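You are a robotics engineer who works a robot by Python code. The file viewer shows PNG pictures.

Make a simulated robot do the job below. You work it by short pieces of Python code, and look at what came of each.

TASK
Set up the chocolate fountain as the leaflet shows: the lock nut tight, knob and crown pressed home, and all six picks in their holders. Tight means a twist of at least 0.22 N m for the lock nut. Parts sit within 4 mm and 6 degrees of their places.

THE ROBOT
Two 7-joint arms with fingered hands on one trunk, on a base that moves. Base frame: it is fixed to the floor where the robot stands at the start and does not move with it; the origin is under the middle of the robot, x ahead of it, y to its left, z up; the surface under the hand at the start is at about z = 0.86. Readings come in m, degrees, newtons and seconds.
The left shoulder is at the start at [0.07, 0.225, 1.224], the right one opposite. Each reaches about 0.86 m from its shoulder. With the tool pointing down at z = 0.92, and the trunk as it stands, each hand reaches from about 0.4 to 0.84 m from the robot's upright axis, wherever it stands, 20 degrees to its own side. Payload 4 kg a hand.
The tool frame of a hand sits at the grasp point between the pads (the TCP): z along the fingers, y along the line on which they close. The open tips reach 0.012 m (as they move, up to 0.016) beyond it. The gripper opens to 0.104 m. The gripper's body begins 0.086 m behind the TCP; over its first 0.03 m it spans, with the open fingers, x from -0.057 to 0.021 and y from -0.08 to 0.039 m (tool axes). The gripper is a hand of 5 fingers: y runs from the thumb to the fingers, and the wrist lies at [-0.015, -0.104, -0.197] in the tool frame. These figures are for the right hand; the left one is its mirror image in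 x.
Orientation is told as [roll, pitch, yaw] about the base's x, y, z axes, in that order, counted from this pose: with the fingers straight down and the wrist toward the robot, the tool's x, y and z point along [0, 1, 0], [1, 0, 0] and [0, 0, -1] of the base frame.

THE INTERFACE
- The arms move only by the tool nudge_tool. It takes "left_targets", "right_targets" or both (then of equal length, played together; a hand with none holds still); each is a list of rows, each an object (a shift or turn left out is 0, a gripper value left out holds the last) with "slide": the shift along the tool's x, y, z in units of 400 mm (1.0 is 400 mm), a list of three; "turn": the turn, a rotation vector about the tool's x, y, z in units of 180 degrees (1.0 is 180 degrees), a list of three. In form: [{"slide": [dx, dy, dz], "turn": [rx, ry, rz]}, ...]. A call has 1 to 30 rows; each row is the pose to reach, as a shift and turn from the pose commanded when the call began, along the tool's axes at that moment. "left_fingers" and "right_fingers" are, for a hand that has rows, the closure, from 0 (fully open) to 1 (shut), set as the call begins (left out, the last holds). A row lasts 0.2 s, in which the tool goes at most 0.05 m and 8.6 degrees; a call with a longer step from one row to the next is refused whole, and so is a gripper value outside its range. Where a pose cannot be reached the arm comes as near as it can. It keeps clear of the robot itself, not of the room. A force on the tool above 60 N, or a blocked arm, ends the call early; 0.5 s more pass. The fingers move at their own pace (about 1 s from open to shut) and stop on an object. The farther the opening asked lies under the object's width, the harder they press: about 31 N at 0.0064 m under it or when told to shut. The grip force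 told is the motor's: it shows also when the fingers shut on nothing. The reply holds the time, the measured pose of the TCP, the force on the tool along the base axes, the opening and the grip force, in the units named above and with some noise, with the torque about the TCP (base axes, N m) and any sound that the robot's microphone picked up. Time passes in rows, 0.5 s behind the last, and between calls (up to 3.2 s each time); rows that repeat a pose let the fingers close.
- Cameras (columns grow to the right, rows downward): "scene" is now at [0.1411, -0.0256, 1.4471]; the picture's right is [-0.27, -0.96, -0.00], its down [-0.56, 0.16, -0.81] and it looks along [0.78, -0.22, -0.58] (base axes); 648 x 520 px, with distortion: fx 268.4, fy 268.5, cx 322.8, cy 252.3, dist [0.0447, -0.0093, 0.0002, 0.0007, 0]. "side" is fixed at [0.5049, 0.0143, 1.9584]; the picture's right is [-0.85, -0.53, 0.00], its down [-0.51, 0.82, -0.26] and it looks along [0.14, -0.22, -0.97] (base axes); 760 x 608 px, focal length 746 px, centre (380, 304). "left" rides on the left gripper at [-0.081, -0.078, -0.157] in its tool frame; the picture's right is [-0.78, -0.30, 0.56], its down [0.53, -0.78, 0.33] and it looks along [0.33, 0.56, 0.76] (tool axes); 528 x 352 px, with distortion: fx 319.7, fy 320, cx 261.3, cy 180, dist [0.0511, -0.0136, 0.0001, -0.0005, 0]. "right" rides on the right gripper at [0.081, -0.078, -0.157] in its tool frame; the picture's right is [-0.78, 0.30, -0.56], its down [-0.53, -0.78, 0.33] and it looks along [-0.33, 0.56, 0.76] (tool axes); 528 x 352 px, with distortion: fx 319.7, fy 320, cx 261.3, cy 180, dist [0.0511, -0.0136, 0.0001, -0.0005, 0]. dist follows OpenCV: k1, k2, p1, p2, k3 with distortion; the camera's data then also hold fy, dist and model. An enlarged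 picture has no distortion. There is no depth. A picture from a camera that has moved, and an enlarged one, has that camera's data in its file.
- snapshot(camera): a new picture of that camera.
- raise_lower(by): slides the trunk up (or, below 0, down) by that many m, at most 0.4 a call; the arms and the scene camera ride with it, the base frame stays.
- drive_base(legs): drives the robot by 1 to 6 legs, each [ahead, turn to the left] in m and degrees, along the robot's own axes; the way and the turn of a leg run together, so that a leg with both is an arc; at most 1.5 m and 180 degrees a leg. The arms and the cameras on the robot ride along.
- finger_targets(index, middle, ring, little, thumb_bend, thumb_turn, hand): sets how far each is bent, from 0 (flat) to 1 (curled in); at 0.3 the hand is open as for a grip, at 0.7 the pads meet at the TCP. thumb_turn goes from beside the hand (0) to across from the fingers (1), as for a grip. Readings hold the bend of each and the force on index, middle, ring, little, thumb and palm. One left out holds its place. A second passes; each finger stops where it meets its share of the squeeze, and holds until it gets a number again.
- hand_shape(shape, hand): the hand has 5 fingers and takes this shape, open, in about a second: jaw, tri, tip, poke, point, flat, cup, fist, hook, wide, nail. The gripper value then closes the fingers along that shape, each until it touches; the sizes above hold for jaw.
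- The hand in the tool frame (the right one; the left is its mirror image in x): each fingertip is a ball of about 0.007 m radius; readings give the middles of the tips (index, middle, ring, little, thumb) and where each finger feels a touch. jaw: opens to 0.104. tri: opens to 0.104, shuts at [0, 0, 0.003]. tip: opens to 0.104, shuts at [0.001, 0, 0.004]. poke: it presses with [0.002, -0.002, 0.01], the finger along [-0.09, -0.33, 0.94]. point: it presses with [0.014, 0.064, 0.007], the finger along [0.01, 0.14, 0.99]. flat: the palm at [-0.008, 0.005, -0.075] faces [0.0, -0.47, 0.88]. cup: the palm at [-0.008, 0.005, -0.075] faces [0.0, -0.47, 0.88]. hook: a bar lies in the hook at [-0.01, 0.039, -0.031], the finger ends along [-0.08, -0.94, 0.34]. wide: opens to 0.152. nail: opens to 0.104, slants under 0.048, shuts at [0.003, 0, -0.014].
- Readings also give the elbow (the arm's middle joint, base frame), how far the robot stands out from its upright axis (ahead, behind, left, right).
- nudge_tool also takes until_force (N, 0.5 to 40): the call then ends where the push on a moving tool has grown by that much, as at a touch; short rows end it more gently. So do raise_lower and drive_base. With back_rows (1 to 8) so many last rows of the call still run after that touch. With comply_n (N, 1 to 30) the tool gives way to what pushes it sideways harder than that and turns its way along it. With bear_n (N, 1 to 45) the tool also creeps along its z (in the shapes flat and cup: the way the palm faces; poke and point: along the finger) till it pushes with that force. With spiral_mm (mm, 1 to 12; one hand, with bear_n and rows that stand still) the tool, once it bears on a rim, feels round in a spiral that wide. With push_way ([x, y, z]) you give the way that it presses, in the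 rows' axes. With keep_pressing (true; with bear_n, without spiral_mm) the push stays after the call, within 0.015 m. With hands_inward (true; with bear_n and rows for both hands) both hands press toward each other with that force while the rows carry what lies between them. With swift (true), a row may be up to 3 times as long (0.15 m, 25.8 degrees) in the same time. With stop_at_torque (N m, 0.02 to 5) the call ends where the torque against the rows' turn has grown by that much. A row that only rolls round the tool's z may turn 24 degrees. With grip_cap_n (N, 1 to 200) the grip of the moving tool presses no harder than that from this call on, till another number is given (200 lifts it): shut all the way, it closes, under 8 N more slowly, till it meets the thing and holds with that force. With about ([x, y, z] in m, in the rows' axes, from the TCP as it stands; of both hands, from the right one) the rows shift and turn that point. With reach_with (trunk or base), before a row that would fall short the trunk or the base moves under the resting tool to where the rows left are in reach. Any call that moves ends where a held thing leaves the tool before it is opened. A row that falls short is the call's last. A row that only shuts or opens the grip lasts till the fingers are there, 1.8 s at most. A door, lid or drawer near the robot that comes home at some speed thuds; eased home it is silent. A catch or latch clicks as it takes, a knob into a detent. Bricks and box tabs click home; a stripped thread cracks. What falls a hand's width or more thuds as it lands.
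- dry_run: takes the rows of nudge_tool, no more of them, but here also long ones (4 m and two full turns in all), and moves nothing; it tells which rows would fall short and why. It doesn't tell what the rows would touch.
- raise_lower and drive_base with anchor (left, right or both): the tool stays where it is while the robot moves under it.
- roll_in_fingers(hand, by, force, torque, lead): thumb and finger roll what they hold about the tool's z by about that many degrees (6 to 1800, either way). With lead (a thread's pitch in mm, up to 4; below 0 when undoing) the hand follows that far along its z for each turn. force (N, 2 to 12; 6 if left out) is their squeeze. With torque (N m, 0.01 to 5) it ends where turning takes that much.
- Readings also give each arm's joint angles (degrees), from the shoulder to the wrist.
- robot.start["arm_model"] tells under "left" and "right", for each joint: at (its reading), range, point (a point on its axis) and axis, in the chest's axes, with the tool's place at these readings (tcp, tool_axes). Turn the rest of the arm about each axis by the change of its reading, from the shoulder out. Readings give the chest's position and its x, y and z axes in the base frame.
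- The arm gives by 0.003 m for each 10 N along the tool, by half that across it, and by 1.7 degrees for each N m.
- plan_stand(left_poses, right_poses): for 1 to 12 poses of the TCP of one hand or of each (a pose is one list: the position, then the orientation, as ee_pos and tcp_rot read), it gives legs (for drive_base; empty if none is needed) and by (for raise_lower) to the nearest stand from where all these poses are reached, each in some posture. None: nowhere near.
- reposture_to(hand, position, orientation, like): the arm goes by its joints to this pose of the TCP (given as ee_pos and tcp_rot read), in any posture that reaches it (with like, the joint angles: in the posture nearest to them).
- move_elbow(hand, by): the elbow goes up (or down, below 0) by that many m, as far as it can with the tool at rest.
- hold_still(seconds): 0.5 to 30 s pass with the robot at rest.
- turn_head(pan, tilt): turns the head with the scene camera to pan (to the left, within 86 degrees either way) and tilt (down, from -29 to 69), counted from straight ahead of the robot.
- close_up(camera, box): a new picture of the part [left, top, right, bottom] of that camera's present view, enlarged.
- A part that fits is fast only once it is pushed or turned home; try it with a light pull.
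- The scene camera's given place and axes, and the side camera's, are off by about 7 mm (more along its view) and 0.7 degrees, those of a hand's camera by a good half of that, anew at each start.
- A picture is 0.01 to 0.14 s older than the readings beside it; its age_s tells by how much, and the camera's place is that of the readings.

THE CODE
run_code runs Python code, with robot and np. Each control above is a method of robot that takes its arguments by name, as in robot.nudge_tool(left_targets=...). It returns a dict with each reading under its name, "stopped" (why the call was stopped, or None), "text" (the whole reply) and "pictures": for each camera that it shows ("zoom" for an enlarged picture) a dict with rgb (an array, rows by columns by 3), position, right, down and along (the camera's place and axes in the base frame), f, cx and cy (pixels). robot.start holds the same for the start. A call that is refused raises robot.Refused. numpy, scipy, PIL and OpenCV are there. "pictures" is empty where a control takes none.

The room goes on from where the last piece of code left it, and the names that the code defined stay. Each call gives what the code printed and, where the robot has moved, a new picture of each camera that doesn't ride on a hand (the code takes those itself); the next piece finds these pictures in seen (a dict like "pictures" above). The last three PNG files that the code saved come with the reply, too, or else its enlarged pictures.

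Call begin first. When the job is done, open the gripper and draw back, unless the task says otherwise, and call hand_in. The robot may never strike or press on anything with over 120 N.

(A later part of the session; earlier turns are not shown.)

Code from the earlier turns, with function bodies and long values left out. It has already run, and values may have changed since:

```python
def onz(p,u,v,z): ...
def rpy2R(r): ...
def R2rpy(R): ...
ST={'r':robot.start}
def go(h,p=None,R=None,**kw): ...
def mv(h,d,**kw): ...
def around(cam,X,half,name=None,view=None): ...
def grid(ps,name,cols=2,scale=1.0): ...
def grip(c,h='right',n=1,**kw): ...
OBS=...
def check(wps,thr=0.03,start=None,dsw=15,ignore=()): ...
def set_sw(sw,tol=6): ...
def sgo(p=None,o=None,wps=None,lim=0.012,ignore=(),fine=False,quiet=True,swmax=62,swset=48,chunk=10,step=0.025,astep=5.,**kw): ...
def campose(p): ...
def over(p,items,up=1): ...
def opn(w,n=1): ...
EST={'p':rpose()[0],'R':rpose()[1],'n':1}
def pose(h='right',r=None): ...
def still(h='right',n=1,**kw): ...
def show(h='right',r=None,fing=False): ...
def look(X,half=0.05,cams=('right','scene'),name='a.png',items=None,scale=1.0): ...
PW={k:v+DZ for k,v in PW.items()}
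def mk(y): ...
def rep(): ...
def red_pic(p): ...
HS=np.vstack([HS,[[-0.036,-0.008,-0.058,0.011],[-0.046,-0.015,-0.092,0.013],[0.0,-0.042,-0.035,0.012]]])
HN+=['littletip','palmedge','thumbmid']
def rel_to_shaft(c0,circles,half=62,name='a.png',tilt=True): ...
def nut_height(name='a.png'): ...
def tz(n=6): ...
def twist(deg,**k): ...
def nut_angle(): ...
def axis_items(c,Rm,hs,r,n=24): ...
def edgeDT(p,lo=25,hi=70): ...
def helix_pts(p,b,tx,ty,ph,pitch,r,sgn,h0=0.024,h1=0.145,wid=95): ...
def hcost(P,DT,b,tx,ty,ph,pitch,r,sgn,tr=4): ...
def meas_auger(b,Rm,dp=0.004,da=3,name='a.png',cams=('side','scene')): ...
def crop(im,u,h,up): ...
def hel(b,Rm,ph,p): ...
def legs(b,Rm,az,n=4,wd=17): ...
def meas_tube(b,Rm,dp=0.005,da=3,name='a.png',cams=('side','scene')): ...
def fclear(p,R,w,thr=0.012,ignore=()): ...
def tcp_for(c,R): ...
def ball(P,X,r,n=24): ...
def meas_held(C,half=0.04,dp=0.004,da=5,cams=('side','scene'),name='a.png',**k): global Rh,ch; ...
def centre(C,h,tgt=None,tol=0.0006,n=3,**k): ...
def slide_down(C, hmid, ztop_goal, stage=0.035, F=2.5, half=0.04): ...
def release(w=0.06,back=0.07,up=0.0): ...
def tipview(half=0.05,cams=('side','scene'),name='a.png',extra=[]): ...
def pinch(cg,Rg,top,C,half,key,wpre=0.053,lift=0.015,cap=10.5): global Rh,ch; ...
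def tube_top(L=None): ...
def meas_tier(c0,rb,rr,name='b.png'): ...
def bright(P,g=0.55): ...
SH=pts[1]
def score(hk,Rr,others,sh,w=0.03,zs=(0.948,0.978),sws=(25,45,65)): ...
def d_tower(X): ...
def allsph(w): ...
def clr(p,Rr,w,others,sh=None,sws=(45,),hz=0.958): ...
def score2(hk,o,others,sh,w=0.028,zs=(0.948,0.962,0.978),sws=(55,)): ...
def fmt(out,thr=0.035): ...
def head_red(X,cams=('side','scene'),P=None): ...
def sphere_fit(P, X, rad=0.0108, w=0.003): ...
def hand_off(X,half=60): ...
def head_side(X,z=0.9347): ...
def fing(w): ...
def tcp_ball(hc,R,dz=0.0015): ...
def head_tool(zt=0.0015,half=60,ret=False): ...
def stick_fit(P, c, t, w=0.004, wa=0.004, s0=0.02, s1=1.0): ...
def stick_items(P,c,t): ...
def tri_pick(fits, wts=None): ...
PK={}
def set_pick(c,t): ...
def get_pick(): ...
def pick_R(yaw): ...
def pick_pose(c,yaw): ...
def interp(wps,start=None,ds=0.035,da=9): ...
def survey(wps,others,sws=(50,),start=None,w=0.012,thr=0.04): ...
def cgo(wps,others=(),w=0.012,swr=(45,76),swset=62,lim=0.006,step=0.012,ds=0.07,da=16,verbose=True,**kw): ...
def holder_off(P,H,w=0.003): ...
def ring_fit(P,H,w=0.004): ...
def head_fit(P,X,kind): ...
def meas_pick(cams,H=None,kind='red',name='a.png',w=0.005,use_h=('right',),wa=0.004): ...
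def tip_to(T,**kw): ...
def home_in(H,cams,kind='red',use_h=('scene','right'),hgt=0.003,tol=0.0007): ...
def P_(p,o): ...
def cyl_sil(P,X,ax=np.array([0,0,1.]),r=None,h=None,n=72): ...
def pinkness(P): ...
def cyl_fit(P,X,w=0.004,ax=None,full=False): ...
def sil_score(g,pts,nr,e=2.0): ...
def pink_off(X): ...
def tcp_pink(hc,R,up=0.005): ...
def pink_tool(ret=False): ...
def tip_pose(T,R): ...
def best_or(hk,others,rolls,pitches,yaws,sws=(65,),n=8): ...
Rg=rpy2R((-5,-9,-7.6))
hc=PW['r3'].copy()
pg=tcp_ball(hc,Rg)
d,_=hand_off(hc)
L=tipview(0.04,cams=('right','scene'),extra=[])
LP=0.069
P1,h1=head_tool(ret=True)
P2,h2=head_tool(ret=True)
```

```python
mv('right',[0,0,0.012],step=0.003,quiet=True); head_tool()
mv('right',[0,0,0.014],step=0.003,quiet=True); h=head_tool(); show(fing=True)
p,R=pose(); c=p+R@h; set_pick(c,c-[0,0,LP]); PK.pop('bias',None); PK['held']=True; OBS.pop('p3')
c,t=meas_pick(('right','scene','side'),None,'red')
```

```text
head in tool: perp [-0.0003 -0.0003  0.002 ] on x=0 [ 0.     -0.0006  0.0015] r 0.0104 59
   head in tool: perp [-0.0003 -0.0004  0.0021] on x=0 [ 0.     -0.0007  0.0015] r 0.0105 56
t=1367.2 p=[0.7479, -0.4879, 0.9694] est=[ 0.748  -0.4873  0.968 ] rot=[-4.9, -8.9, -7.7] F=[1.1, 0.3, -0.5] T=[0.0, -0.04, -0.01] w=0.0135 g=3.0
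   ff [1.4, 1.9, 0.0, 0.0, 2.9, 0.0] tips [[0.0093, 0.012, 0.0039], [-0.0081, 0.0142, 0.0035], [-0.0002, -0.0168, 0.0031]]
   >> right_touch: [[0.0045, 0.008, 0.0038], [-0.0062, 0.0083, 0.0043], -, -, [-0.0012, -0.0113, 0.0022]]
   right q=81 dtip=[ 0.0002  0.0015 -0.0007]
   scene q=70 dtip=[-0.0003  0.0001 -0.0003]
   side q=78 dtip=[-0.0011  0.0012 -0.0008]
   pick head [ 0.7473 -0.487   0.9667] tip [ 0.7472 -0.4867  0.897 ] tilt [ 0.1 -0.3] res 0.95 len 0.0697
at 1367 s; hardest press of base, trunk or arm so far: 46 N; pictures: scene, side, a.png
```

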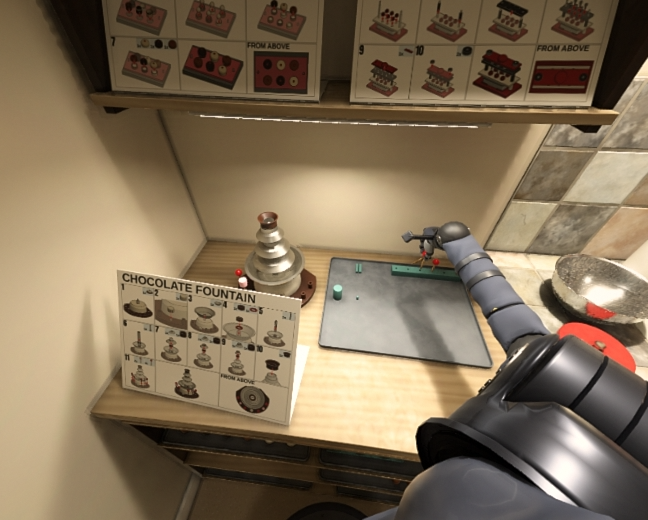

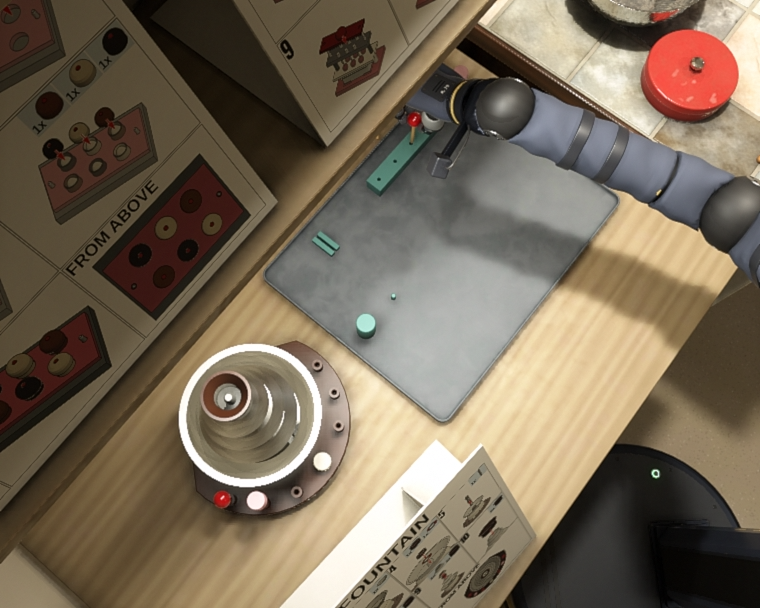

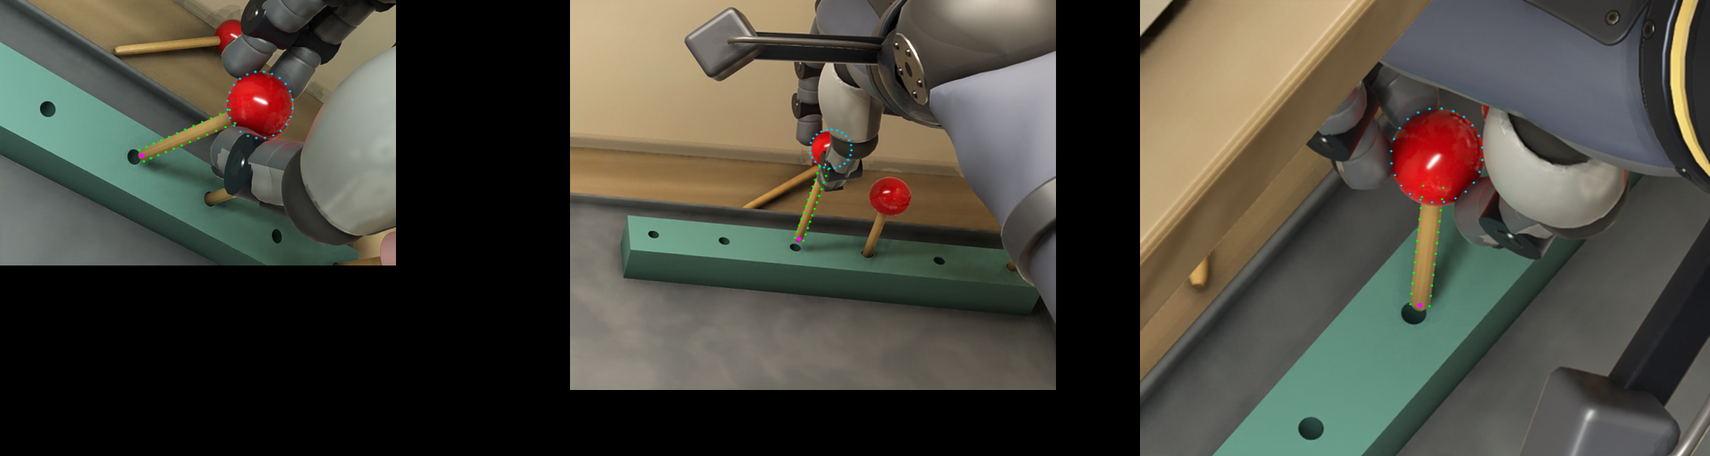

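```python
H=PW['L1']; OT=('L3','L2'); c,t=get_pick()
W1=[pick_pose(c+[-0.015,0.01,0.03],-7.6),pick_pose((0.65,-0.36,1.03),5),pick_pose((0.615,-0.2,1.06),35),pick_pose((0.585,-0.07,1.065),60),pick_pose((0.59,0.02,1.06),74)]
R82=pick_R(82); W2=[pick_pose((0.60,0.05,1.03),82),tip_pose(H+[0,0,0.02],R82),tip_pose(H+[0,0,-0.0215],R82)]
survey(W1+W2,OT,sws=(60,),w=0.016)
```

```text
[ 0.741 -0.482  0.983] [-5. -9. -8.] [ -7.  55.  18.  82.  27. -54.  33.] {}
[ 0.733 -0.477  0.998] [-5. -9. -8.] [ -9.  55.  20.  86.  27. -57.  33.] {}
[ 0.717 -0.454  1.005] [-5. -9. -5.] [-12.  54.  21.  92.  26. -59.  34.] {}
[ 0.7   -0.43   1.011] [-5. -9. -3.] [-14.  53.  22.  97.  26. -62.  35.] {}
[ 0.684 -0.407  1.018] [-5. -9. -0.] [-15.  53.  22. 103.  26. -64.  36.] {}
[ 0.667 -0.384  1.025] [-5. -9.  2.] [-16.  53.  22. 108.  25. -66.  36.] {}
[ 0.651 -0.36   1.031] [-5. -9.  5.] [-17.  52.  21. 112.  25. -68.  37.] {}
[ 0.644 -0.328  1.037] [-5. -9. 11.] [-15.  53.  18. 114.  27. -67.  35.] {}
[ 0.637 -0.296  1.043] [-5. -9. 17.] [-12.  54.  14. 116.  29. -67.  32.] {}
[ 0.63  -0.264  1.049] [-5. -9. 23.] [ -8.  55.   9. 117.  31. -67.  30.] {}
[ 0.623 -0.232  1.055] [-5. -9. 29.] [ -3.  55.   4. 117.  34. -66.  27.] {}
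[ 0.616 -0.2    1.061] [-5. -9. 35.] [  3.  56.  -1. 117.  36. -66.  24.] {}
[ 0.608 -0.167  1.063] [-5. -9. 41.] [  9.  56.  -8. 117.  39. -65.  21.] {}
[ 0.601 -0.135  1.064] [-5. -9. 48.] [ 15.  55. -15. 115.  42. -64.  18.] {}
[ 0.593 -0.102  1.065] [-5. -9. 54.] [ 21.  54. -21. 113.  44. -62.  14.] {}
[ 0.586 -0.069  1.066] [-5. -9. 60.] [ 28.  52. -28. 111.  48. -61.  10.] {}
[ 0.587 -0.039  1.065] [-5. -9. 65.] [ 34.  50. -34. 106.  51. -59.   6.] {}
[ 0.589 -0.009  1.063] [-5. -9. 69.] [ 40.  47. -39. 101.  54. -58.   1.] {}
[0.59  0.021 1.061] [-5. -9. 74.] [ 45.  44. -44.  96.  58. -56.  -5.] {'tow': (0.0394, 'kn3/cr')}
[0.595 0.036 1.046] [-5. -9. 78.] [ 46.  41. -46.  90.  62. -54. -12.] {'tow': (0.0379, 'kn3/cr')}
[0.6   0.051 1.031] [-5. -9. 82.] [ 48.  39. -48.  84.  67. -52. -20.] {'leaf': (0.0358, 'camera'), 'tow': (0.0371, 'palm2/cr')}
[0.604 0.053 1.011] [-5. -9. 82.] [ 47.  38. -49.  81.  67. -50. -22.] {'leaf': (0.0219, 'camera'), 'tow': (0.0277, 'kn3/t3')}
[0.607 0.055 0.992] [-5. -9. 82.] [ 47.  36. -49.  78.  67. -48. -25.] {'leaf': (0.0137, 'camera'), 'tow': (0.0191, 'palm2/t3'), 'L2': (0.0302, 'mtip')}
[0.607 0.055 0.971] [-5. -9. 82.] [ 45.  35. -49.  76.  68. -46. -27.] {'leaf': (0.012, 'camera'), 'tow': (0.0074, 'ttip/bowl'), 'L2': (0.0146, 'mtip')}
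[0.607 0.055 0.95 ] [-5. -9. 82.] [ 44.  34. -50.  73.  68. -44. -29.] {'leaf': (0.0203, 'camera'), 'plate': (0.0367, 'ttip'), 'tow': (0.0103, 'palm2/t2'), 'L2': (0.0085, 'mDIP')}
at 1367 s; hardest press of base, trunk or arm so far: 46 N; pictures: none, as the robot has not moved
```

```python
cgo(W1[:2],others=OT,w=0.016,swr=(30,70),swset=52,verbose=False); head_tool()
cgo(W1[2:],others=OT,w=0.016,swr=(50,74),swset=62,verbose=False); head_tool()
cgo(W2[:2],others=OT,w=0.016,swr=(55,74),swset=64,step=0.006)
show(fing=True)
c,t=meas_pick(('right','side'),H,'red',use_h=('right','side'))
```

```text
head in tool: perp [ 0.0001 -0.0002  0.0022] on x=0 [ 0.     -0.0002  0.0023] r 0.0108 58
   head in tool: perp [-0.0002 -0.0004  0.0021] on x=0 [ 0.     -0.0006  0.0018] r 0.0106 45
[0.6   0.051 1.031] 62 [0.4, 1.7] 1.9 {'leaf': (0.0358, 'camera'), 'tow': (0.0373, 'palm2/cr')}
[0.607 0.055 0.992] 61 [0.4, 1.7] 1.9 {'leaf': (0.0137, 'camera'), 'tow': (0.0191, 'palm2/t3'), 'L2': (0.0302, 'mtip')}
t=1391.7 p=[0.6077, 0.0548, 0.9916] est=[0.6074 0.0554 0.9916] rot=[-5.4, -8.8, 82.0] F=[-0.8, 0.2, 0.1] T=[0.0, 0.0, 0.0] w=0.0124 g=2.8
   ff [0.4, 1.7, 0.1, 0.0, 1.9, 0.0] tips [[0.0089, 0.0108, 0.0042], [-0.0078, 0.0119, 0.0031], [0.0, -0.0133, 0.0025]]
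   >> right_touch: [[0.0056, 0.0065, 0.0044], [-0.0059, 0.0064, 0.0029], -, -, [0.0002, -0.0107, 0.0012]]
   right q=11 dtip=[-0.0015 -0.0025 -0.0018] holder [-0.0004 -0.0001  0.    ] q=0.59
   side q=0 dtip=[0.0031 0.0028 0.0004] holder [0.001  0.0014 0.    ] q=0.03
Traceback (most recent call last):
  File "code218", line 5, in <module>
    c,t=meas_pick(('right','side'),H,'red',use_h=('right','side'))
        ~~~~~~~~~^^^^^^^^^^^^^^^^^^^^^^^^^^^^^^^^^^^^^^^^^^^^^^^^^
  File "code188", line 34, in meas_pick
    else: c,t,e=tri_pick(fits)
                ~~~~~~~~^^^^^^
  File "code185", line 33, in tri_pick
    s=least_squares(res,np.r_[fits[0][1],fits[0][2]]); return s.x[:3],s.x[3:],np.abs(s.fun).max()
                              ~~~~^^^
IndexError: list index out of range
at 1392 s; hardest press of base, trunk or arm so far: 46 N; pictures: scene, side, a.png
```

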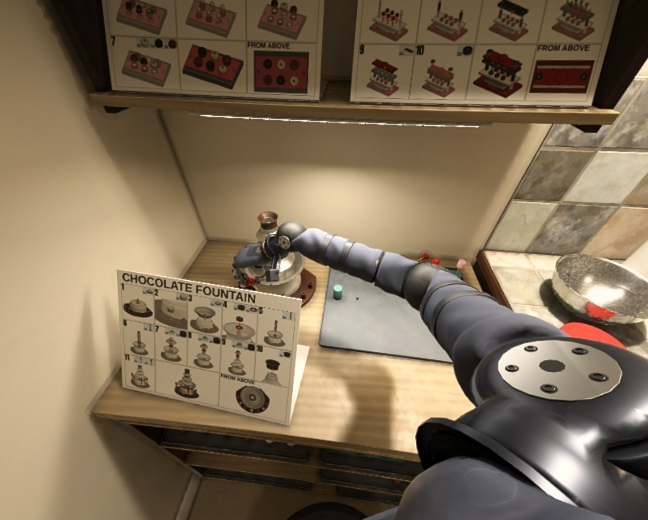

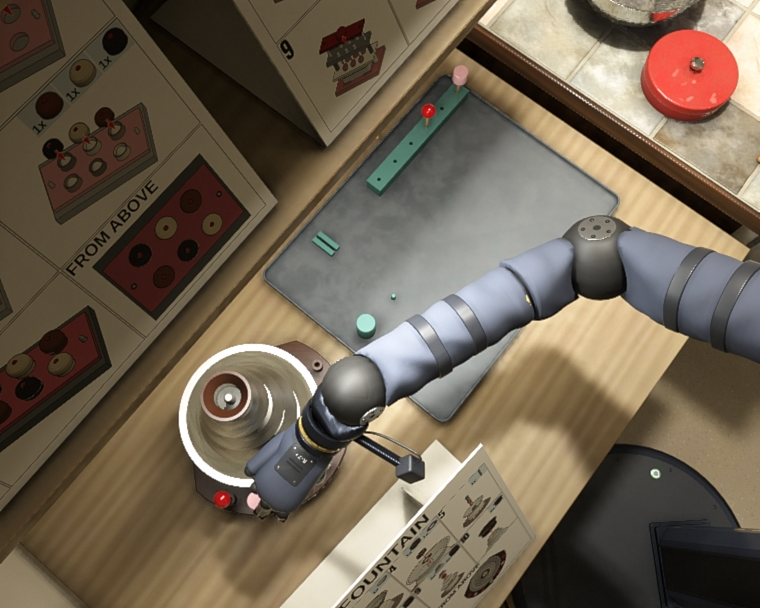

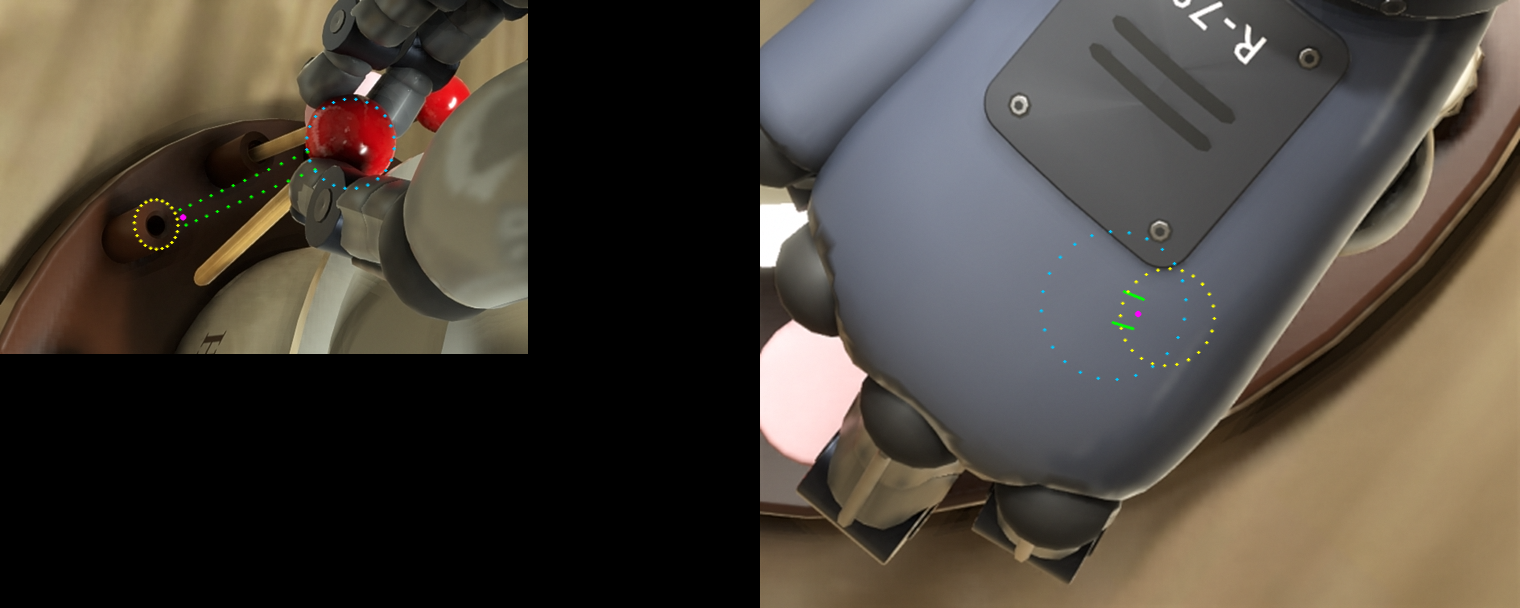

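```python
print(ST['r']['text'])
P,h=head_tool(ret=True)
p,R=pose(); P2=around('right',p+[0,0,-0.035],110); P3=around('scene',p,30)
grid([over(P,[]),over(P2,[]),over(P3,[])],'a.png',cols=3,scale=1.0)
```

```text
time: 1391.7
left_ee_pos: [-0.0255, 0.1638, 0.8076]
left_tcp_rot: [8.7, 17.5, 28.8]
left_wrist_force: [0.3, -0.1, -0.4]
left_ft_torque: [0.0, 0.0, 0.01]
left_width: 0.1037
left_gripper_force: 0.0
left_shape: jaw
left_bend: [0.3, 0.3, 0.3, 0.3, 0.3, 0.97]
left_finger forces: [0.1, 0.0, 0.1, 0.0, 0.0, 0.1]
left_fingertips: [[-0.0066, 0.0584, 0.0032], [0.0113, 0.0589, 0.0038], [0.0277, 0.0589, -0.0003], [0.0435, 0.0571, -0.0188], [-0.0003, -0.0592, 0.0019]]
left_joint angles: [-45.2, 12.1, 0.0, 124.8, 0.2, -59.7, -0.1]
left_elbow: [-0.3193, -0.0121, 1.1052]
right_ee_pos: [0.6077, 0.0548, 0.9916]
right_tcp_rot: [-5.4, -8.8, 82.0]
right_wrist_force: [-0.8, 0.2, 0.1]
right_ft_torque: [0.0, 0.0, 0.0]
right_width: 0.0124
right_gripper_force: 2.8
right_shape: tri
right_bend: [0.67, 0.67, 0.98, 0.99, 0.65, 1.0]
right_finger forces: [0.4, 1.7, 0.1, 0.0, 1.9, 0.0]
right_fingertips: [[0.0089, 0.0108, 0.0042], [-0.0078, 0.0119, 0.0031], [-0.0247, -0.006, -0.0594], [-0.0371, -0.0072, -0.0654], [0.0, -0.0133, 0.0025]]
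right_touch: [[0.0056, 0.0065, 0.0044], [-0.0059, 0.0064, 0.0029], -, -, [0.0002, -0.0107, 0.0012]]
right_joint angles: [47.1, 36.9, -50.2, 78.2, 67.8, -47.4, -24.4]
right_elbow: [0.4327, -0.3472, 1.1698]
right joints allow a turn about the tool's z of: [180.0, -80.0]
trunk travel left (down, up): [-0.841, 0.099]
robot x, y, heading: [-0.0332, -0.1686, 34.6]
stands out: [0.699, 0.27, 0.352, 0.491]
chest position: [-0.0307, -0.1704, 1.3465]
chest axes: [[0.8201, 0.5722, -0.0002], [-0.5722, 0.8201, 0.0], [0.0002, 0.0002, 1.0]]
head pan, tilt: [-35.0, 41.9]
hardest press of base, trunk or arm so far: 46 N
stops so far: 2
   head in tool: perp [-0.0002 -0.0003  0.002 ] on x=0 [ 0.     -0.0004  0.0017] r 0.0106 45
at 1392 s; hardest press of base, trunk or arm so far: 46 N; pictures: a.png
```

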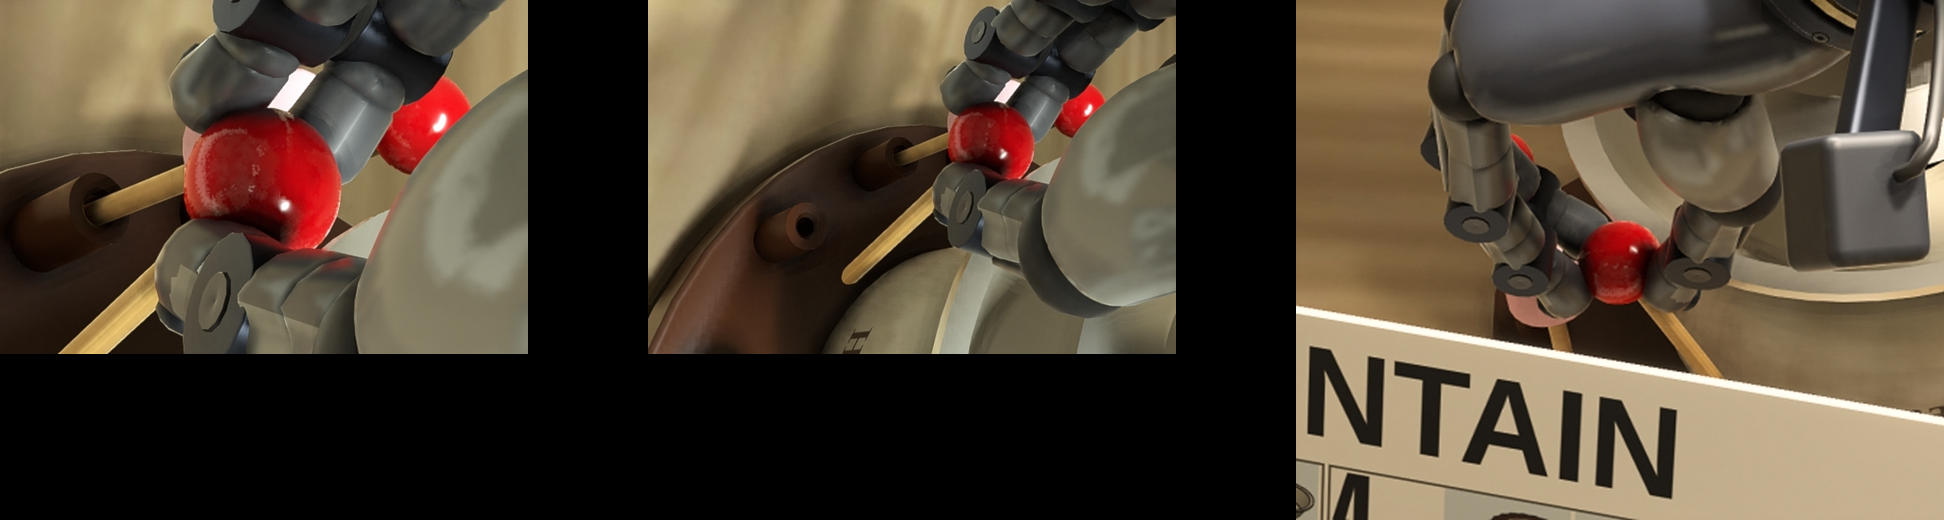

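```python
p,R=pose(); c=p+R@h
tipray=(P2,848-648,276)
o=campose(P2)[0]; X=onz(P2,200,277,0.92); u=(X-o)/np.linalg.norm(X-o); b=(c-o)@u; disc=LP**2-(np.linalg.norm(c-o)**2-b*b); t=o+u*(b+np.sqrt(disc)); print(c,t,np.degrees(np.arcsin((c-t)[:2]/LP)))
set_pick(c,t)
P4=around('scene',c,30); P5=around('right',(c+t)/2,105)
cc,tt,q,n=stick_fit(P5,c,t); print(tt-t,q)
grid([over(P4,stick_items(P4,c,t)),over(P5,stick_items(P5,cc,tt))],'a.png',cols=2)
print(R.T@(t-c)/LP, R2rpy(pick_R(82)))
```

```text
[0.6078 0.0554 0.9896] [0.6129 0.0355 0.9237] [-4.2013 16.7214]
[ 0.0001 -0.0005 -0.0001] 77.56288146972656
[-0.0293 -0.4213  0.9064] [  1.8483 -24.9178  82.    ]
at 1392 s; hardest press of base, trunk or arm so far: 46 N; pictures: a.png
```

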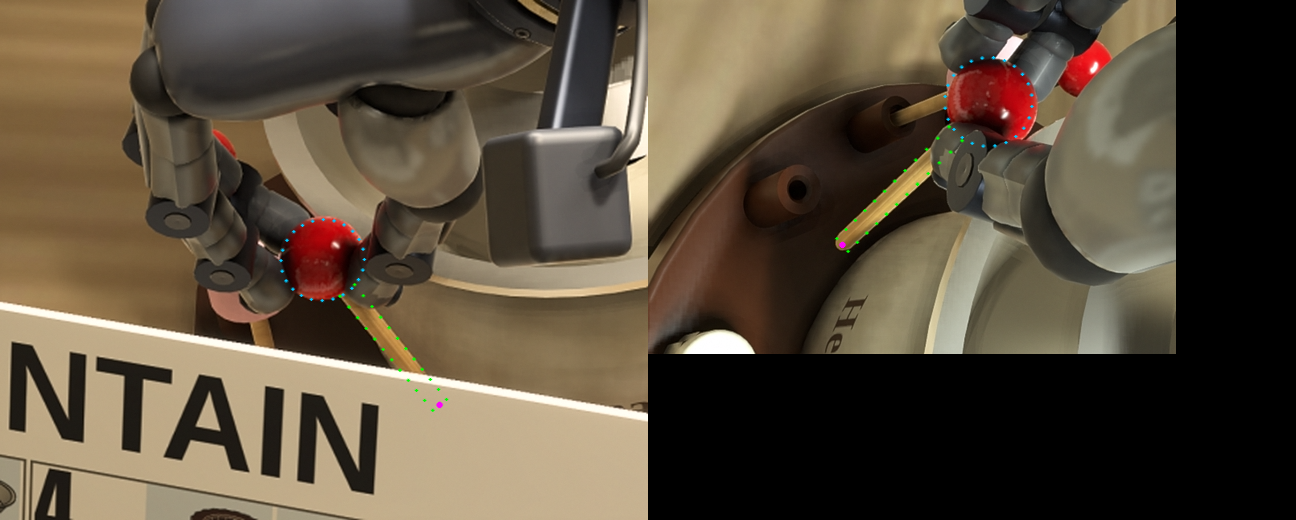

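```python
for y in range(70,112,4):
    o=R2rpy(pick_R(y)); s,out=score2('L1',o,OT,SH,0.025,(0.949,0.962,0.978),(55,65)); print(y,round(s,4),fmt(out,0.03))
r=still(n=8); print(r['right_finger forces'],r['right_fingertips'],r['right_touch'] if 'right_touch' in r else '')
c,t=meas_pick(('right',),None,'red')
```

```text
70 -0.0012 {'leaf': (0.0108, 'camera'), 'tow': (-0.0007, 'lDIP/t1'), 'L2': (0.0097, 'mtip')}
74 -0.0033 {'leaf': (0.0196, 'camera'), 'tow': (-0.0021, 'lDIP/t1'), 'L2': (0.0095, 'mtip')}
78 -0.0049 {'leaf': (0.0289, 'camera'), 'tow': (-0.003, 'lDIP/t1'), 'L2': (0.0095, 'mtip')}
82 -0.0058 {'tow': (-0.0036, 'lDIP/t1'), 'L2': (0.0096, 'mtip')}
86 -0.0063 {'tow': (-0.0039, 'lDIP/t1'), 'L2': (0.0099, 'mtip')}
90 -0.0114 {'tow': (-0.0114, 'palm2/t2'), 'L2': (0.0104, 'mtip')}
94 -0.0169 {'tow': (-0.0169, 'palm2/t2'), 'L2': (0.011, 'mtip')}
98 -0.0221 {'tow': (-0.0221, 'palm2/t2'), 'L2': (0.0117, 'mtip')}
102 -0.024 {'tow': (-0.024, 'palm2/t2'), 'L2': (0.0126, 'mtip'), 'reach': (0.0238, '')}
106 -0.0216 {'tow': (-0.0216, 'palm2/t2'), 'L2': (0.0136, 'mtip'), 'reach': (0.0125, '')}
110 -0.0246 {'tow': (-0.0246, 'palm2/t2'), 'L2': (0.0146, 'mtip'), 'arm': (0.025, 'sw55'), 'reach': (0.0011, '')}
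[0.4, 1.7, 0.0, 0.1, 1.9, 0.1] [[0.0089, 0.0108, 0.0042], [-0.0078, 0.0119, 0.0031], [-0.0247, -0.006, -0.0594], [-0.0371, -0.0072, -0.0654], [0.0, -0.0133, 0.0025]] [[0.006, 0.0071, 0.0038], [-0.0057, 0.0065, 0.003], None, None, [0.0001, -0.011, 0.002]]
   right q=78 dtip=[ 0.0001 -0.0005 -0.0001]
   pick head [0.6077 0.0555 0.9896] tip [0.6127 0.0349 0.924 ] tilt [-4.1 17.1] res 0 len 0.069
at 1393 s; hardest press of base, trunk or arm so far: 46 N; pictures: scene, side, a.png
```

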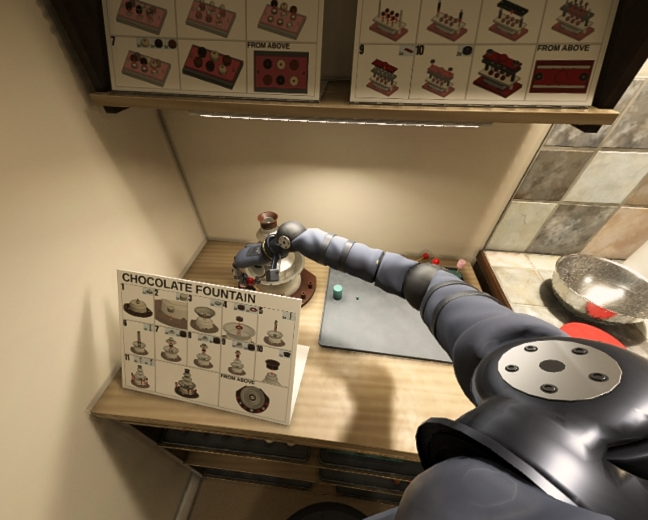

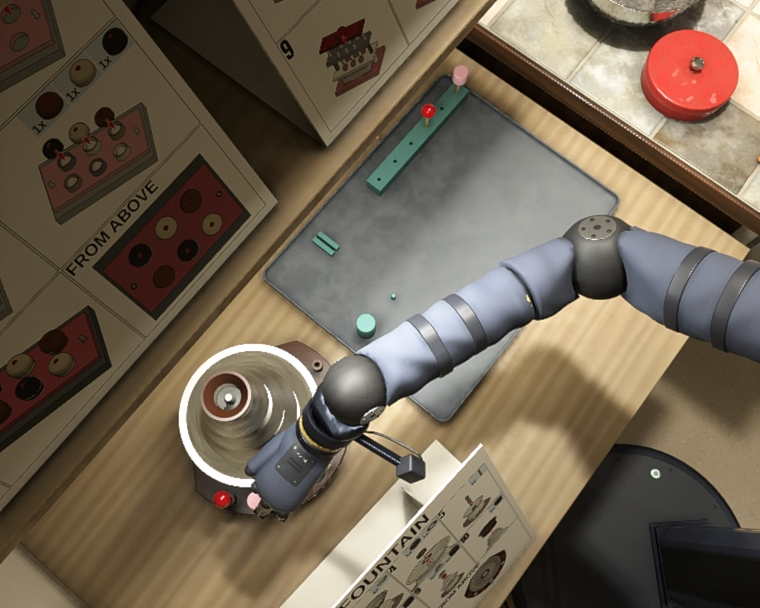

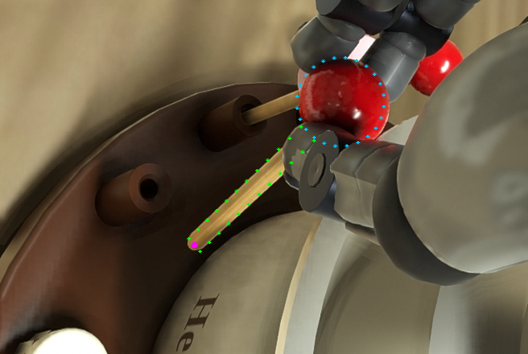

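```python
for y in (64,68,72,76,80):
  for dr in (0,-2.5):
    o=R2rpy(pick_R(y))+[dr,0,0]; Rr=rpy2R(o); print('yaw',y,o.round(1))
    for z in (0.985,0.97,0.96,0.955,0.949):
        pp=np.r_[H[:2],z]-Rr@PK['c']; print('    ',z,fmt(clr(pp,Rr,0.02,OT,SH,(62,)),0.02))
print(fing(0.016)); print(ST['r']['right_fingertips'])
```

```text
yaw 64 [  1.9 -25.6  64. ]
     0.985 {'leaf': (-0.0036, 'camera'), 'tow': (0.007, 'lPIP/t2')}
     0.97 {'leaf': (0.0039, 'camera'), 'tow': (0.006, 'kn3/t2'), 'L2': (0.0185, 'mtip')}
     0.96 {'leaf': (0.0088, 'camera'), 'tow': (0.0023, 'kn3/t2'), 'L2': (0.0132, 'mtip')}
     0.955 {'leaf': (0.0113, 'camera'), 'tow': (0.0022, 'kn3/t2'), 'L2': (0.0121, 'mtip')}
     0.949 {'leaf': (0.0142, 'camera'), 'tow': (0.0006, 'lmid/t1'), 'L2': (0.0119, 'mtip')}
yaw 64 [ -0.6 -25.6  64. ]
     0.985 {'leaf': (-0.008, 'camera'), 'tow': (0.0089, 'lPIP/t2')}
     0.97 {'leaf': (-0.0005, 'camera'), 'tow': (0.006, 'mtip/bowl'), 'L2': (0.0188, 'mtip')}
     0.96 {'leaf': (0.0044, 'camera'), 'tow': (0.0062, 'kn3/t2'), 'L2': (0.0135, 'mtip')}
     0.955 {'leaf': (0.0069, 'camera'), 'tow': (0.0057, 'kn3/t2'), 'L2': (0.0123, 'mtip')}
     0.949 {'leaf': (0.0098, 'camera'), 'tow': (0.0033, 'lmid/t1'), 'L2': (0.0121, 'mtip')}
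yaw 68 [  1.9 -25.6  68. ]
     0.985 {'leaf': (0.0045, 'camera'), 'tow': (0.0076, 'lPIP/t2')}
     0.97 {'leaf': (0.012, 'camera'), 'tow': (0.0042, 'kn3/t2'), 'L2': (0.0181, 'mtip')}
     0.96 {'leaf': (0.0169, 'camera'), 'tow': (0.0001, 'kn3/t2'), 'L2': (0.0128, 'mtip')}
     0.955 {'leaf': (0.0194, 'camera'), 'tow': (-0.0001, 'kn3/t2'), 'L2': (0.0116, 'mtip')}
     0.949 {'tow': (-0.0003, 'lDIP/t1'), 'L2': (0.0115, 'mtip')}
yaw 68 [ -0.6 -25.6  68. ]
     0.985 {'leaf': (-0.0, 'camera'), 'tow': (0.0093, 'lPIP/t2')}
     0.97 {'leaf': (0.0074, 'camera'), 'tow': (0.0081, 'kn3/t2'), 'L2': (0.0185, 'mtip')}
     0.96 {'leaf': (0.0123, 'camera'), 'tow': (0.004, 'kn3/t2'), 'L2': (0.0131, 'mtip')}
     0.955 {'leaf': (0.0148, 'camera'), 'tow': (0.0034, 'kn3/t2'), 'L2': (0.0118, 'mtip')}
     0.949 {'leaf': (0.0178, 'camera'), 'tow': (0.0021, 'lDIP/t1'), 'L2': (0.0116, 'mtip')}
yaw 72 [  1.9 -25.6  72. ]
     0.985 {'leaf': (0.0131, 'camera'), 'tow': (0.0131, 'kn3/t2')}
     0.97 {'tow': (0.0026, 'kn3/t2'), 'L2': (0.0179, 'mtip')}
     0.96 {'tow': (-0.0019, 'kn3/t2'), 'L2': (0.0125, 'mtip')}
     0.955 {'tow': (-0.0021, 'kn3/t2'), 'L2': (0.0113, 'mtip')}
     0.949 {'tow': (-0.0019, 'lDIP/t1'), 'L2': (0.0112, 'mtip')}
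yaw 72 [ -0.6 -25.6  72. ]
     0.985 {'leaf': (0.0084, 'camera'), 'tow': (0.0101, 'lPIP/t2')}
     0.97 {'leaf': (0.0158, 'camera'), 'tow': (0.0065, 'kn3/t2'), 'L2': (0.0182, 'mtip')}
     0.96 {'tow': (0.002, 'kn3/t2'), 'L2': (0.0128, 'mtip')}
     0.955 {'tow': (0.0014, 'kn3/t2'), 'L2': (0.0115, 'mtip')}
     0.949 {'tow': (0.0005, 'lDIP/t1'), 'L2': (0.0113, 'mtip')}
yaw 76 [  1.9 -25.6  76. ]
     0.985 {'tow': (0.012, 'kn3/t2')}
     0.97 {'tow': (0.0014, 'kn3/t2'), 'L2': (0.0178, 'mtip')}
     0.96 {'tow': (-0.0027, 'edge/t2'), 'L2': (0.0124, 'mtip')}
     0.955 {'tow': (-0.0025, 'edge/t2'), 'L2': (0.0111, 'mtip')}
     0.949 {'tow': (-0.0032, 'lDIP/t1'), 'L2': (0.011, 'mtip')}
yaw 76 [ -0.6 -25.6  76. ]
     0.985 {'leaf': (0.0172, 'camera'), 'tow': (0.0156, 'kn3/t2')}
     0.97 {'tow': (0.0051, 'kn3/t2'), 'L2': (0.0181, 'mtip')}
     0.96 {'tow': (0.0003, 'kn3/t2'), 'L2': (0.0126, 'mtip')}
     0.955 {'tow': (-0.0003, 'kn3/t2'), 'L2': (0.0113, 'mtip')}
     0.949 {'tow': (-0.0008, 'lDIP/t1'), 'L2': (0.0111, 'mtip')}
yaw 80 [  1.9 -25.6  80. ]
     0.985 {'tow': (0.0111, 'kn3/t2')}
     0.97 {'tow': (0.0005, 'kn3/t2'), 'L2': (0.0178, 'mtip')}
     0.96 {'tow': (-0.004, 'edge/t2'), 'L2': (0.0124, 'mtip')}
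     0.955 {'tow': (-0.0039, 'edge/t2'), 'L2': (0.0111, 'mtip')}
     0.949 {'tow': (-0.0041, 'lDIP/t1'), 'L2': (0.011, 'mtip')}
yaw 80 [ -0.6 -25.6  80. ]
     0.985 {'tow': (0.0089, 'ttip/bowl')}
     0.97 {'tow': (0.0041, 'kn3/t2'), 'L2': (0.0181, 'mtip')}
     0.96 {'tow': (-0.001, 'kn3/t2'), 'L2': (0.0126, 'mtip')}
     0.955 {'tow': (-0.0017, 'kn3/t2'), 'L2': (0.0113, 'mtip')}
     0.949 {'tow': (-0.0017, 'lDIP/t1'), 'L2': (0.0111, 'mtip')}
{'itip': (0.0087, 0.0148, 0.004, 0.0075), 'iDIP': (0.009, 0.02, -0.0093, 0.008), 'iPIP': (0.01, 0.032499999999999994, -0.034, 0.009), 'ttip': (0, -0.0155, 0.003, 0.008), 'tIP': (0.001, -0.0245, -0.0163, 0.009), 'tMCP': (0, -0.046, -0.049, 0.012), 'mPIP': (-0.011, 0.0365, -0.035, 0.009), 'mDIP': (-0.0095, 0.020999999999999998, -0.0093, 0.008), 'rPIP': (-0.03, 0.03, -0.031, 0.0085), 'rDIP': (-0.027, 0.002, -0.034, 0.008), 'lPIP': (-0.046, 0.022, -0.043, 0.008), 'lDIP': (-0.041, -0.002, -0.044, 0.008), 'edge': (-0.046, 0.01, -0.08, 0.013), 'mtip': (-0.009, 0.0148, 0.004, 0.0075)}
[[0.0089, 0.0108, 0.0042], [-0.0078, 0.0119, 0.0031], [-0.0247, -0.006, -0.0594], [-0.0371, -0.0072, -0.0654], [0.0, -0.0133, 0.0025]]
at 1393 s; hardest press of base, trunk or arm so far: 46 N; pictures: none, as the robot has not moved
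```

```python
for hk in ('R1','R3'):
    rs=[]
    for y in range(-90,150,5):
        o=R2rpy(pick_R(y)); s,out=score2(hk,o,(),SH,0.025,(0.949,0.962,0.978),(35,50,65)); rs.append((s,y,out))
    rs.sort(key=lambda a:-a[0])
    for s,y,out in rs[:6]: print(hk,y,round(s,4),fmt(out,0.03))
```

```text
R1 115 0.0029 {'tow': (0.0018, 'mDIP/bowl'), 'reach': (0.0134, '')}
R1 110 0.0003 {'tow': (0.0002, 'mDIP/bowl'), 'reach': (0.0269, '')}
R1 120 0.0002 {'tow': (0.0012, 'lmid/t1'), 'reach': (0.0001, '')}
R1 105 -0.0021 {'tow': (-0.0013, 'mDIP/bowl')}
R1 100 -0.0044 {'tow': (-0.0027, 'mDIP/bowl')}
R1 95 -0.0065 {'tow': (-0.004, 'mDIP/bowl')}
R3 -15 0.0058 {'leaf': (0.0102, 'wrist'), 'tow': (0.004, 'iDIP/bowl'), 'arm': (0.0058, 'sw65')}
R3 -10 0.004 {'leaf': (0.0119, 'wrist'), 'tow': (0.0025, 'iDIP/bowl'), 'arm': (0.0083, 'sw65')}
R3 -25 0.0024 {'leaf': (0.0109, 'wrist'), 'tow': (0.0072, 'iDIP/bowl'), 'arm': (0.0024, 'sw65')}
R3 -20 0.0021 {'leaf': (0.0099, 'wrist'), 'tow': (0.0056, 'iDIP/bowl'), 'arm': (0.0021, 'sw65')}
R3 -5 0.0017 {'leaf': (0.0149, 'wrist'), 'tow': (0.001, 'iDIP/bowl'), 'arm': (0.0149, 'sw65')}
R3 -30 0.0004 {'leaf': (0.0133, 'wrist'), 'tow': (0.0053, 'tIP/bowl'), 'arm': (0.0004, 'sw65')}
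at 1393 s; hardest press of base, trunk or arm so far: 46 N; pictures: none, as the robot has not moved
```

```python
o0=R2rpy(pick_R(70)); print(o0)
for dr,dp in ((0,0),(-2,0),(-2,1.5),(-2,-1.5),(-3.5,0),(-5,0)):
    print('lean',dr,dp)
    for z in (0.99,0.978,0.97,0.963,0.958,0.953,0.949):
        best=None
        for y in range(58,90):
            Rr=rpy2R([o0[0]+dr,o0[1]+dp,y]); pp=np.r_[H[:2],z]-Rr@PK['c']; out=clr(pp,Rr,0.02,OT,SH,(62,)); s=min(v[1] for v in out.values())
            if best is None or s>best[0]: best=(s,y,out)
        print('    ',z,best[1],fmt(best[2],0.02))
print(HS,HN)
```

```text
[  1.915  -25.5676  70.    ]
lean 0 0
     0.99 73 {'leaf': (0.0134, 'camera'), 'tow': (0.0133, 'kn3/t3')}
     0.978 69 {'leaf': (0.0101, 'camera'), 'tow': (0.0092, 'kn3/t2')}
     0.97 65 {'leaf': (0.0058, 'camera'), 'tow': (0.0055, 'kn3/t2'), 'L2': (0.0184, 'mtip')}
     0.963 63 {'leaf': (0.0054, 'camera'), 'tow': (0.0036, 'kn3/t2'), 'L2': (0.0146, 'mtip')}
     0.958 61 {'leaf': (0.004, 'camera'), 'tow': (0.004, 'kn3/t2'), 'L2': (0.013, 'mtip')}
     0.953 61 {'leaf': (0.0065, 'camera'), 'tow': (0.0043, 'kn3/t2'), 'L2': (0.0124, 'mtip')}
     0.949 58 {'leaf': (0.003, 'camera'), 'tow': (0.0019, 'lmid/t1'), 'L2': (0.0128, 'mtip')}
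lean -2 0
     0.99 76 {'leaf': (0.016, 'camera'), 'tow': (0.0141, 'kn3/t3')}
     0.978 72 {'leaf': (0.0127, 'camera'), 'tow': (0.0112, 'kn3/t2')}
     0.97 68 {'leaf': (0.0083, 'camera'), 'tow': (0.0073, 'kn3/t2'), 'L2': (0.0184, 'mtip')}
     0.963 65 {'leaf': (0.0057, 'camera'), 'tow': (0.0056, 'kn3/t2'), 'L2': (0.0146, 'mtip')}
     0.958 64 {'leaf': (0.0062, 'camera'), 'tow': (0.0051, 'kn3/t2'), 'L2': (0.0128, 'mtip')}
     0.953 63 {'leaf': (0.0068, 'camera'), 'tow': (0.0057, 'kn3/t2'), 'L2': (0.0122, 'mtip')}
     0.949 61 {'leaf': (0.0051, 'camera'), 'tow': (0.0033, 'lmid/t1'), 'L2': (0.0125, 'mtip')}
lean -2 1.5
     0.99 76 {'leaf': (0.0148, 'camera'), 'tow': (0.0139, 'kn3/t3')}
     0.978 73 {'leaf': (0.0132, 'camera'), 'tow': (0.0113, 'kn3/t2')}
     0.97 69 {'leaf': (0.0088, 'camera'), 'tow': (0.007, 'kn3/t2'), 'L2': (0.018, 'mtip')}
     0.963 66 {'leaf': (0.0063, 'camera'), 'tow': (0.0049, 'kn3/t2'), 'L2': (0.0142, 'mtip')}
     0.958 64 {'leaf': (0.005, 'camera'), 'tow': (0.0047, 'kn3/t2'), 'L2': (0.0126, 'mtip')}
     0.953 63 {'leaf': (0.0056, 'camera'), 'tow': (0.0051, 'kn3/t2'), 'L2': (0.0121, 'mtip')}
     0.949 61 {'leaf': (0.0039, 'camera'), 'tow': (0.0034, 'lmid/t1'), 'L2': (0.0123, 'mtip')}
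lean -2 -1.5
     0.99 75 {'leaf': (0.0153, 'camera'), 'tow': (0.0147, 'kn3/t3')}
     0.978 71 {'leaf': (0.0123, 'camera'), 'tow': (0.0112, 'kn3/t2')}
     0.97 67 {'leaf': (0.0077, 'camera'), 'tow': (0.0077, 'kn3/t2'), 'L2': (0.0189, 'mtip')}
     0.963 65 {'leaf': (0.0071, 'camera'), 'tow': (0.0059, 'kn3/t2'), 'L2': (0.0149, 'mtip')}
     0.958 64 {'leaf': (0.0076, 'camera'), 'tow': (0.0056, 'kn3/t2'), 'L2': (0.0131, 'mtip')}
     0.953 63 {'leaf': (0.0081, 'camera'), 'tow': (0.0064, 'kn3/t2'), 'L2': (0.0124, 'mtip')}
     0.949 61 {'leaf': (0.0063, 'camera'), 'tow': (0.0031, 'rDIP/bowl'), 'L2': (0.0126, 'mtip')}
lean -3.5 0
     0.99 77 {'leaf': (0.0152, 'camera'), 'tow': (0.0153, 'kn3/t3')}
     0.978 74 {'leaf': (0.0143, 'camera'), 'tow': (0.0127, 'kn3/t2')}
     0.97 70 {'leaf': (0.0097, 'camera'), 'tow': (0.0088, 'kn3/t2'), 'L2': (0.0185, 'mtip')}
     0.963 67 {'leaf': (0.0071, 'camera'), 'tow': (0.007, 'kn3/t2'), 'L2': (0.0146, 'mtip')}
     0.958 66 {'leaf': (0.0076, 'camera'), 'tow': (0.0063, 'kn3/t2'), 'L2': (0.0127, 'mtip')}
     0.953 65 {'leaf': (0.0081, 'camera'), 'tow': (0.0067, 'kn3/t2'), 'L2': (0.012, 'mtip')}
     0.949 63 {'leaf': (0.0063, 'camera'), 'tow': (0.0041, 'rDIP/bowl'), 'L2': (0.0123, 'mtip')}
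lean -5 0
     0.99 79 {'leaf': (0.017, 'camera'), 'tow': (0.0162, 'kn3/t3')}
     0.978 76 {'leaf': (0.0161, 'camera'), 'tow': (0.0143, 'kn3/t2')}
     0.97 72 {'leaf': (0.0113, 'camera'), 'tow': (0.0103, 'kn3/t2'), 'L2': (0.0186, 'mtip')}
     0.963 69 {'leaf': (0.0086, 'camera'), 'tow': (0.0084, 'kn3/t2'), 'L2': (0.0146, 'mtip')}
     0.958 68 {'leaf': (0.009, 'camera'), 'tow': (0.0075, 'kn3/t2'), 'L2': (0.0127, 'mtip')}
     0.953 67 {'leaf': (0.0095, 'camera'), 'tow': (0.0077, 'kn3/t2'), 'L2': (0.0119, 'mtip')}
     0.949 64 {'leaf': (0.0058, 'camera'), 'tow': (0.0047, 'rDIP/bowl'), 'L2': (0.0123, 'mtip')}
[[-0.015 -0.104 -0.197  0.046]
 [-0.015 -0.068 -0.149  0.036]
 [ 0.    -0.03  -0.105  0.025]
 [-0.034 -0.03  -0.105  0.025]
 [ 0.004  0.015 -0.08   0.02 ]
 [-0.02   0.015 -0.08   0.02 ]
 [-0.042  0.012 -0.08   0.018]
 [ 0.    -0.043 -0.07   0.022]
 [ 0.087 -0.087 -0.171  0.022]
 [ 0.045 -0.08  -0.16   0.015]
 [-0.025  0.02  -0.04   0.012]
 [-0.042  0.015 -0.045  0.012]
 [-0.036 -0.008 -0.058  0.011]
 [-0.046 -0.015 -0.092  0.013]
 [ 0.    -0.042 -0.035  0.012]] ['wrist', 'ring', 'palm1', 'palm2', 'kn1', 'kn2', 'kn3', 'thumbbase', 'camera', 'bracket', 'ringf', 'littlef', 'littletip', 'palmedge', 'thumbmid']
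at 1393 s; hardest press of base, trunk or arm so far: 46 N; pictures: none, as the robot has not moved
```

```python
c,t=get_pick()
def L1pose(z,yaw,dr=-2,dp=-0.7,T=None):
    o=R2rpy(pick_R(yaw))+[dr,dp,0]; Rr=rpy2R(o); return tip_pose(np.r_[H[:2],z],Rr)
p,R=pose()
W=[(p+[-0.004,0,0.012],R),L1pose(0.928,77),L1pose(0.916,74)]
survey(W,OT,sws=(62,),w=0.016)
cgo(W,others=OT,w=0.016,swr=(52,72),swset=62,step=0.004,da=6,ds=0.03,lim=0.005,until_force=3)
show(fing=True)
c,t=meas_pick(('right','side'),H,'red',use_h=('right','side'))
```

```text
[0.603 0.055 1.004] [-5. -9. 82.] [ 48.  38. -51.  80.  68. -48. -22.] {'leaf': (0.0161, 'camera'), 'tow': (0.0269, 'palm2/t3')}
[0.604 0.055 1.002] [ -4. -15.  81.] [ 45.  39. -49.  81.  71. -42. -25.] {'leaf': (0.0127, 'camera'), 'tow': (0.0215, 'kn3/t3')}
[0.604 0.054 1.   ] [ -2. -21.  79.] [ 41.  40. -47.  82.  76. -36. -29.] {'leaf': (0.0119, 'camera'), 'tow': (0.0164, 'kn3/t3')}
[0.605 0.054 0.999] [ -0. -26.  77.] [ 38.  41. -45.  81.  84. -30. -35.] {'leaf': (0.0147, 'camera'), 'tow': (0.0134, 'kn3/t3')}
[0.604 0.054 0.987] [ -0. -26.  74.] [ 36.  41. -46.  82.  78. -27. -29.] {'leaf': (0.0126, 'camera'), 'tow': (0.0168, 'kn3/t2'), 'L2': (0.0311, 'mtip')}
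[0.603 0.055 1.004] 61 [0.4, 1.6] 1.9 {'leaf': (0.016, 'camera'), 'tow': (0.0269, 'palm2/t3')}
[0.604 0.055 1.002] 62 [0.4, 1.7] 1.9 {'leaf': (0.0135, 'camera'), 'tow': (0.0229, 'kn3/t3')}
[0.604 0.055 1.001] 61 [0.5, 1.7] 1.9 {'leaf': (0.0119, 'camera'), 'tow': (0.0187, 'kn3/t3')}
[0.604 0.054 1.   ] 61 [0.4, 1.7] 1.9 {'leaf': (0.0124, 'camera'), 'tow': (0.0153, 'kn3/t3')}
[0.604 0.054 0.999] 60 [0.4, 1.7] 1.9 {'leaf': (0.0146, 'camera'), 'tow': (0.0136, 'kn3/t3')}
[0.604 0.054 0.987] 60 [0.4, 1.7] 1.9 {'leaf': (0.0126, 'camera'), 'tow': (0.0168, 'kn3/t2'), 'L2': (0.0312, 'mtip')}
t=1399.7 p=[0.6046, 0.0542, 0.9873] est=[0.6045 0.0539 0.9869] rot=[-0.1, -26.3, 74.0] F=[0.9, -0.3, 0.4] T=[0.01, -0.03, 0.0] w=0.0124 g=2.5
   ff [0.4, 1.7, 0.0, 0.0, 1.9, 0.1] tips [[0.0089, 0.0108, 0.0042], [-0.0078, 0.0119, 0.0031], [0.0, -0.0133, 0.0025]]
   >> right_touch: [[0.0059, 0.0072, 0.0042], [-0.0063, 0.0066, 0.0025], -, -, [0.0002, -0.0108, 0.002]]
   right q=72 dtip=[-0.      0.0002  0.0001] holder [ 0.0003 -0.0009  0.    ] q=0.65
   side q=2 dtip=[-0.0008 -0.0026 -0.0002] holder [-0.0009 -0.0027  0.    ] q=0.22
   pick head [0.6044 0.0553 0.9854] tip [0.6066 0.0557 0.9164] tilt [-1.8 -0.3] res 0 len 0.069 tip-holder [-0.0005  0.001   0.0158]
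at 1400 s; hardest press of base, trunk or arm so far: 46 N; pictures: scene, side, a.png
```

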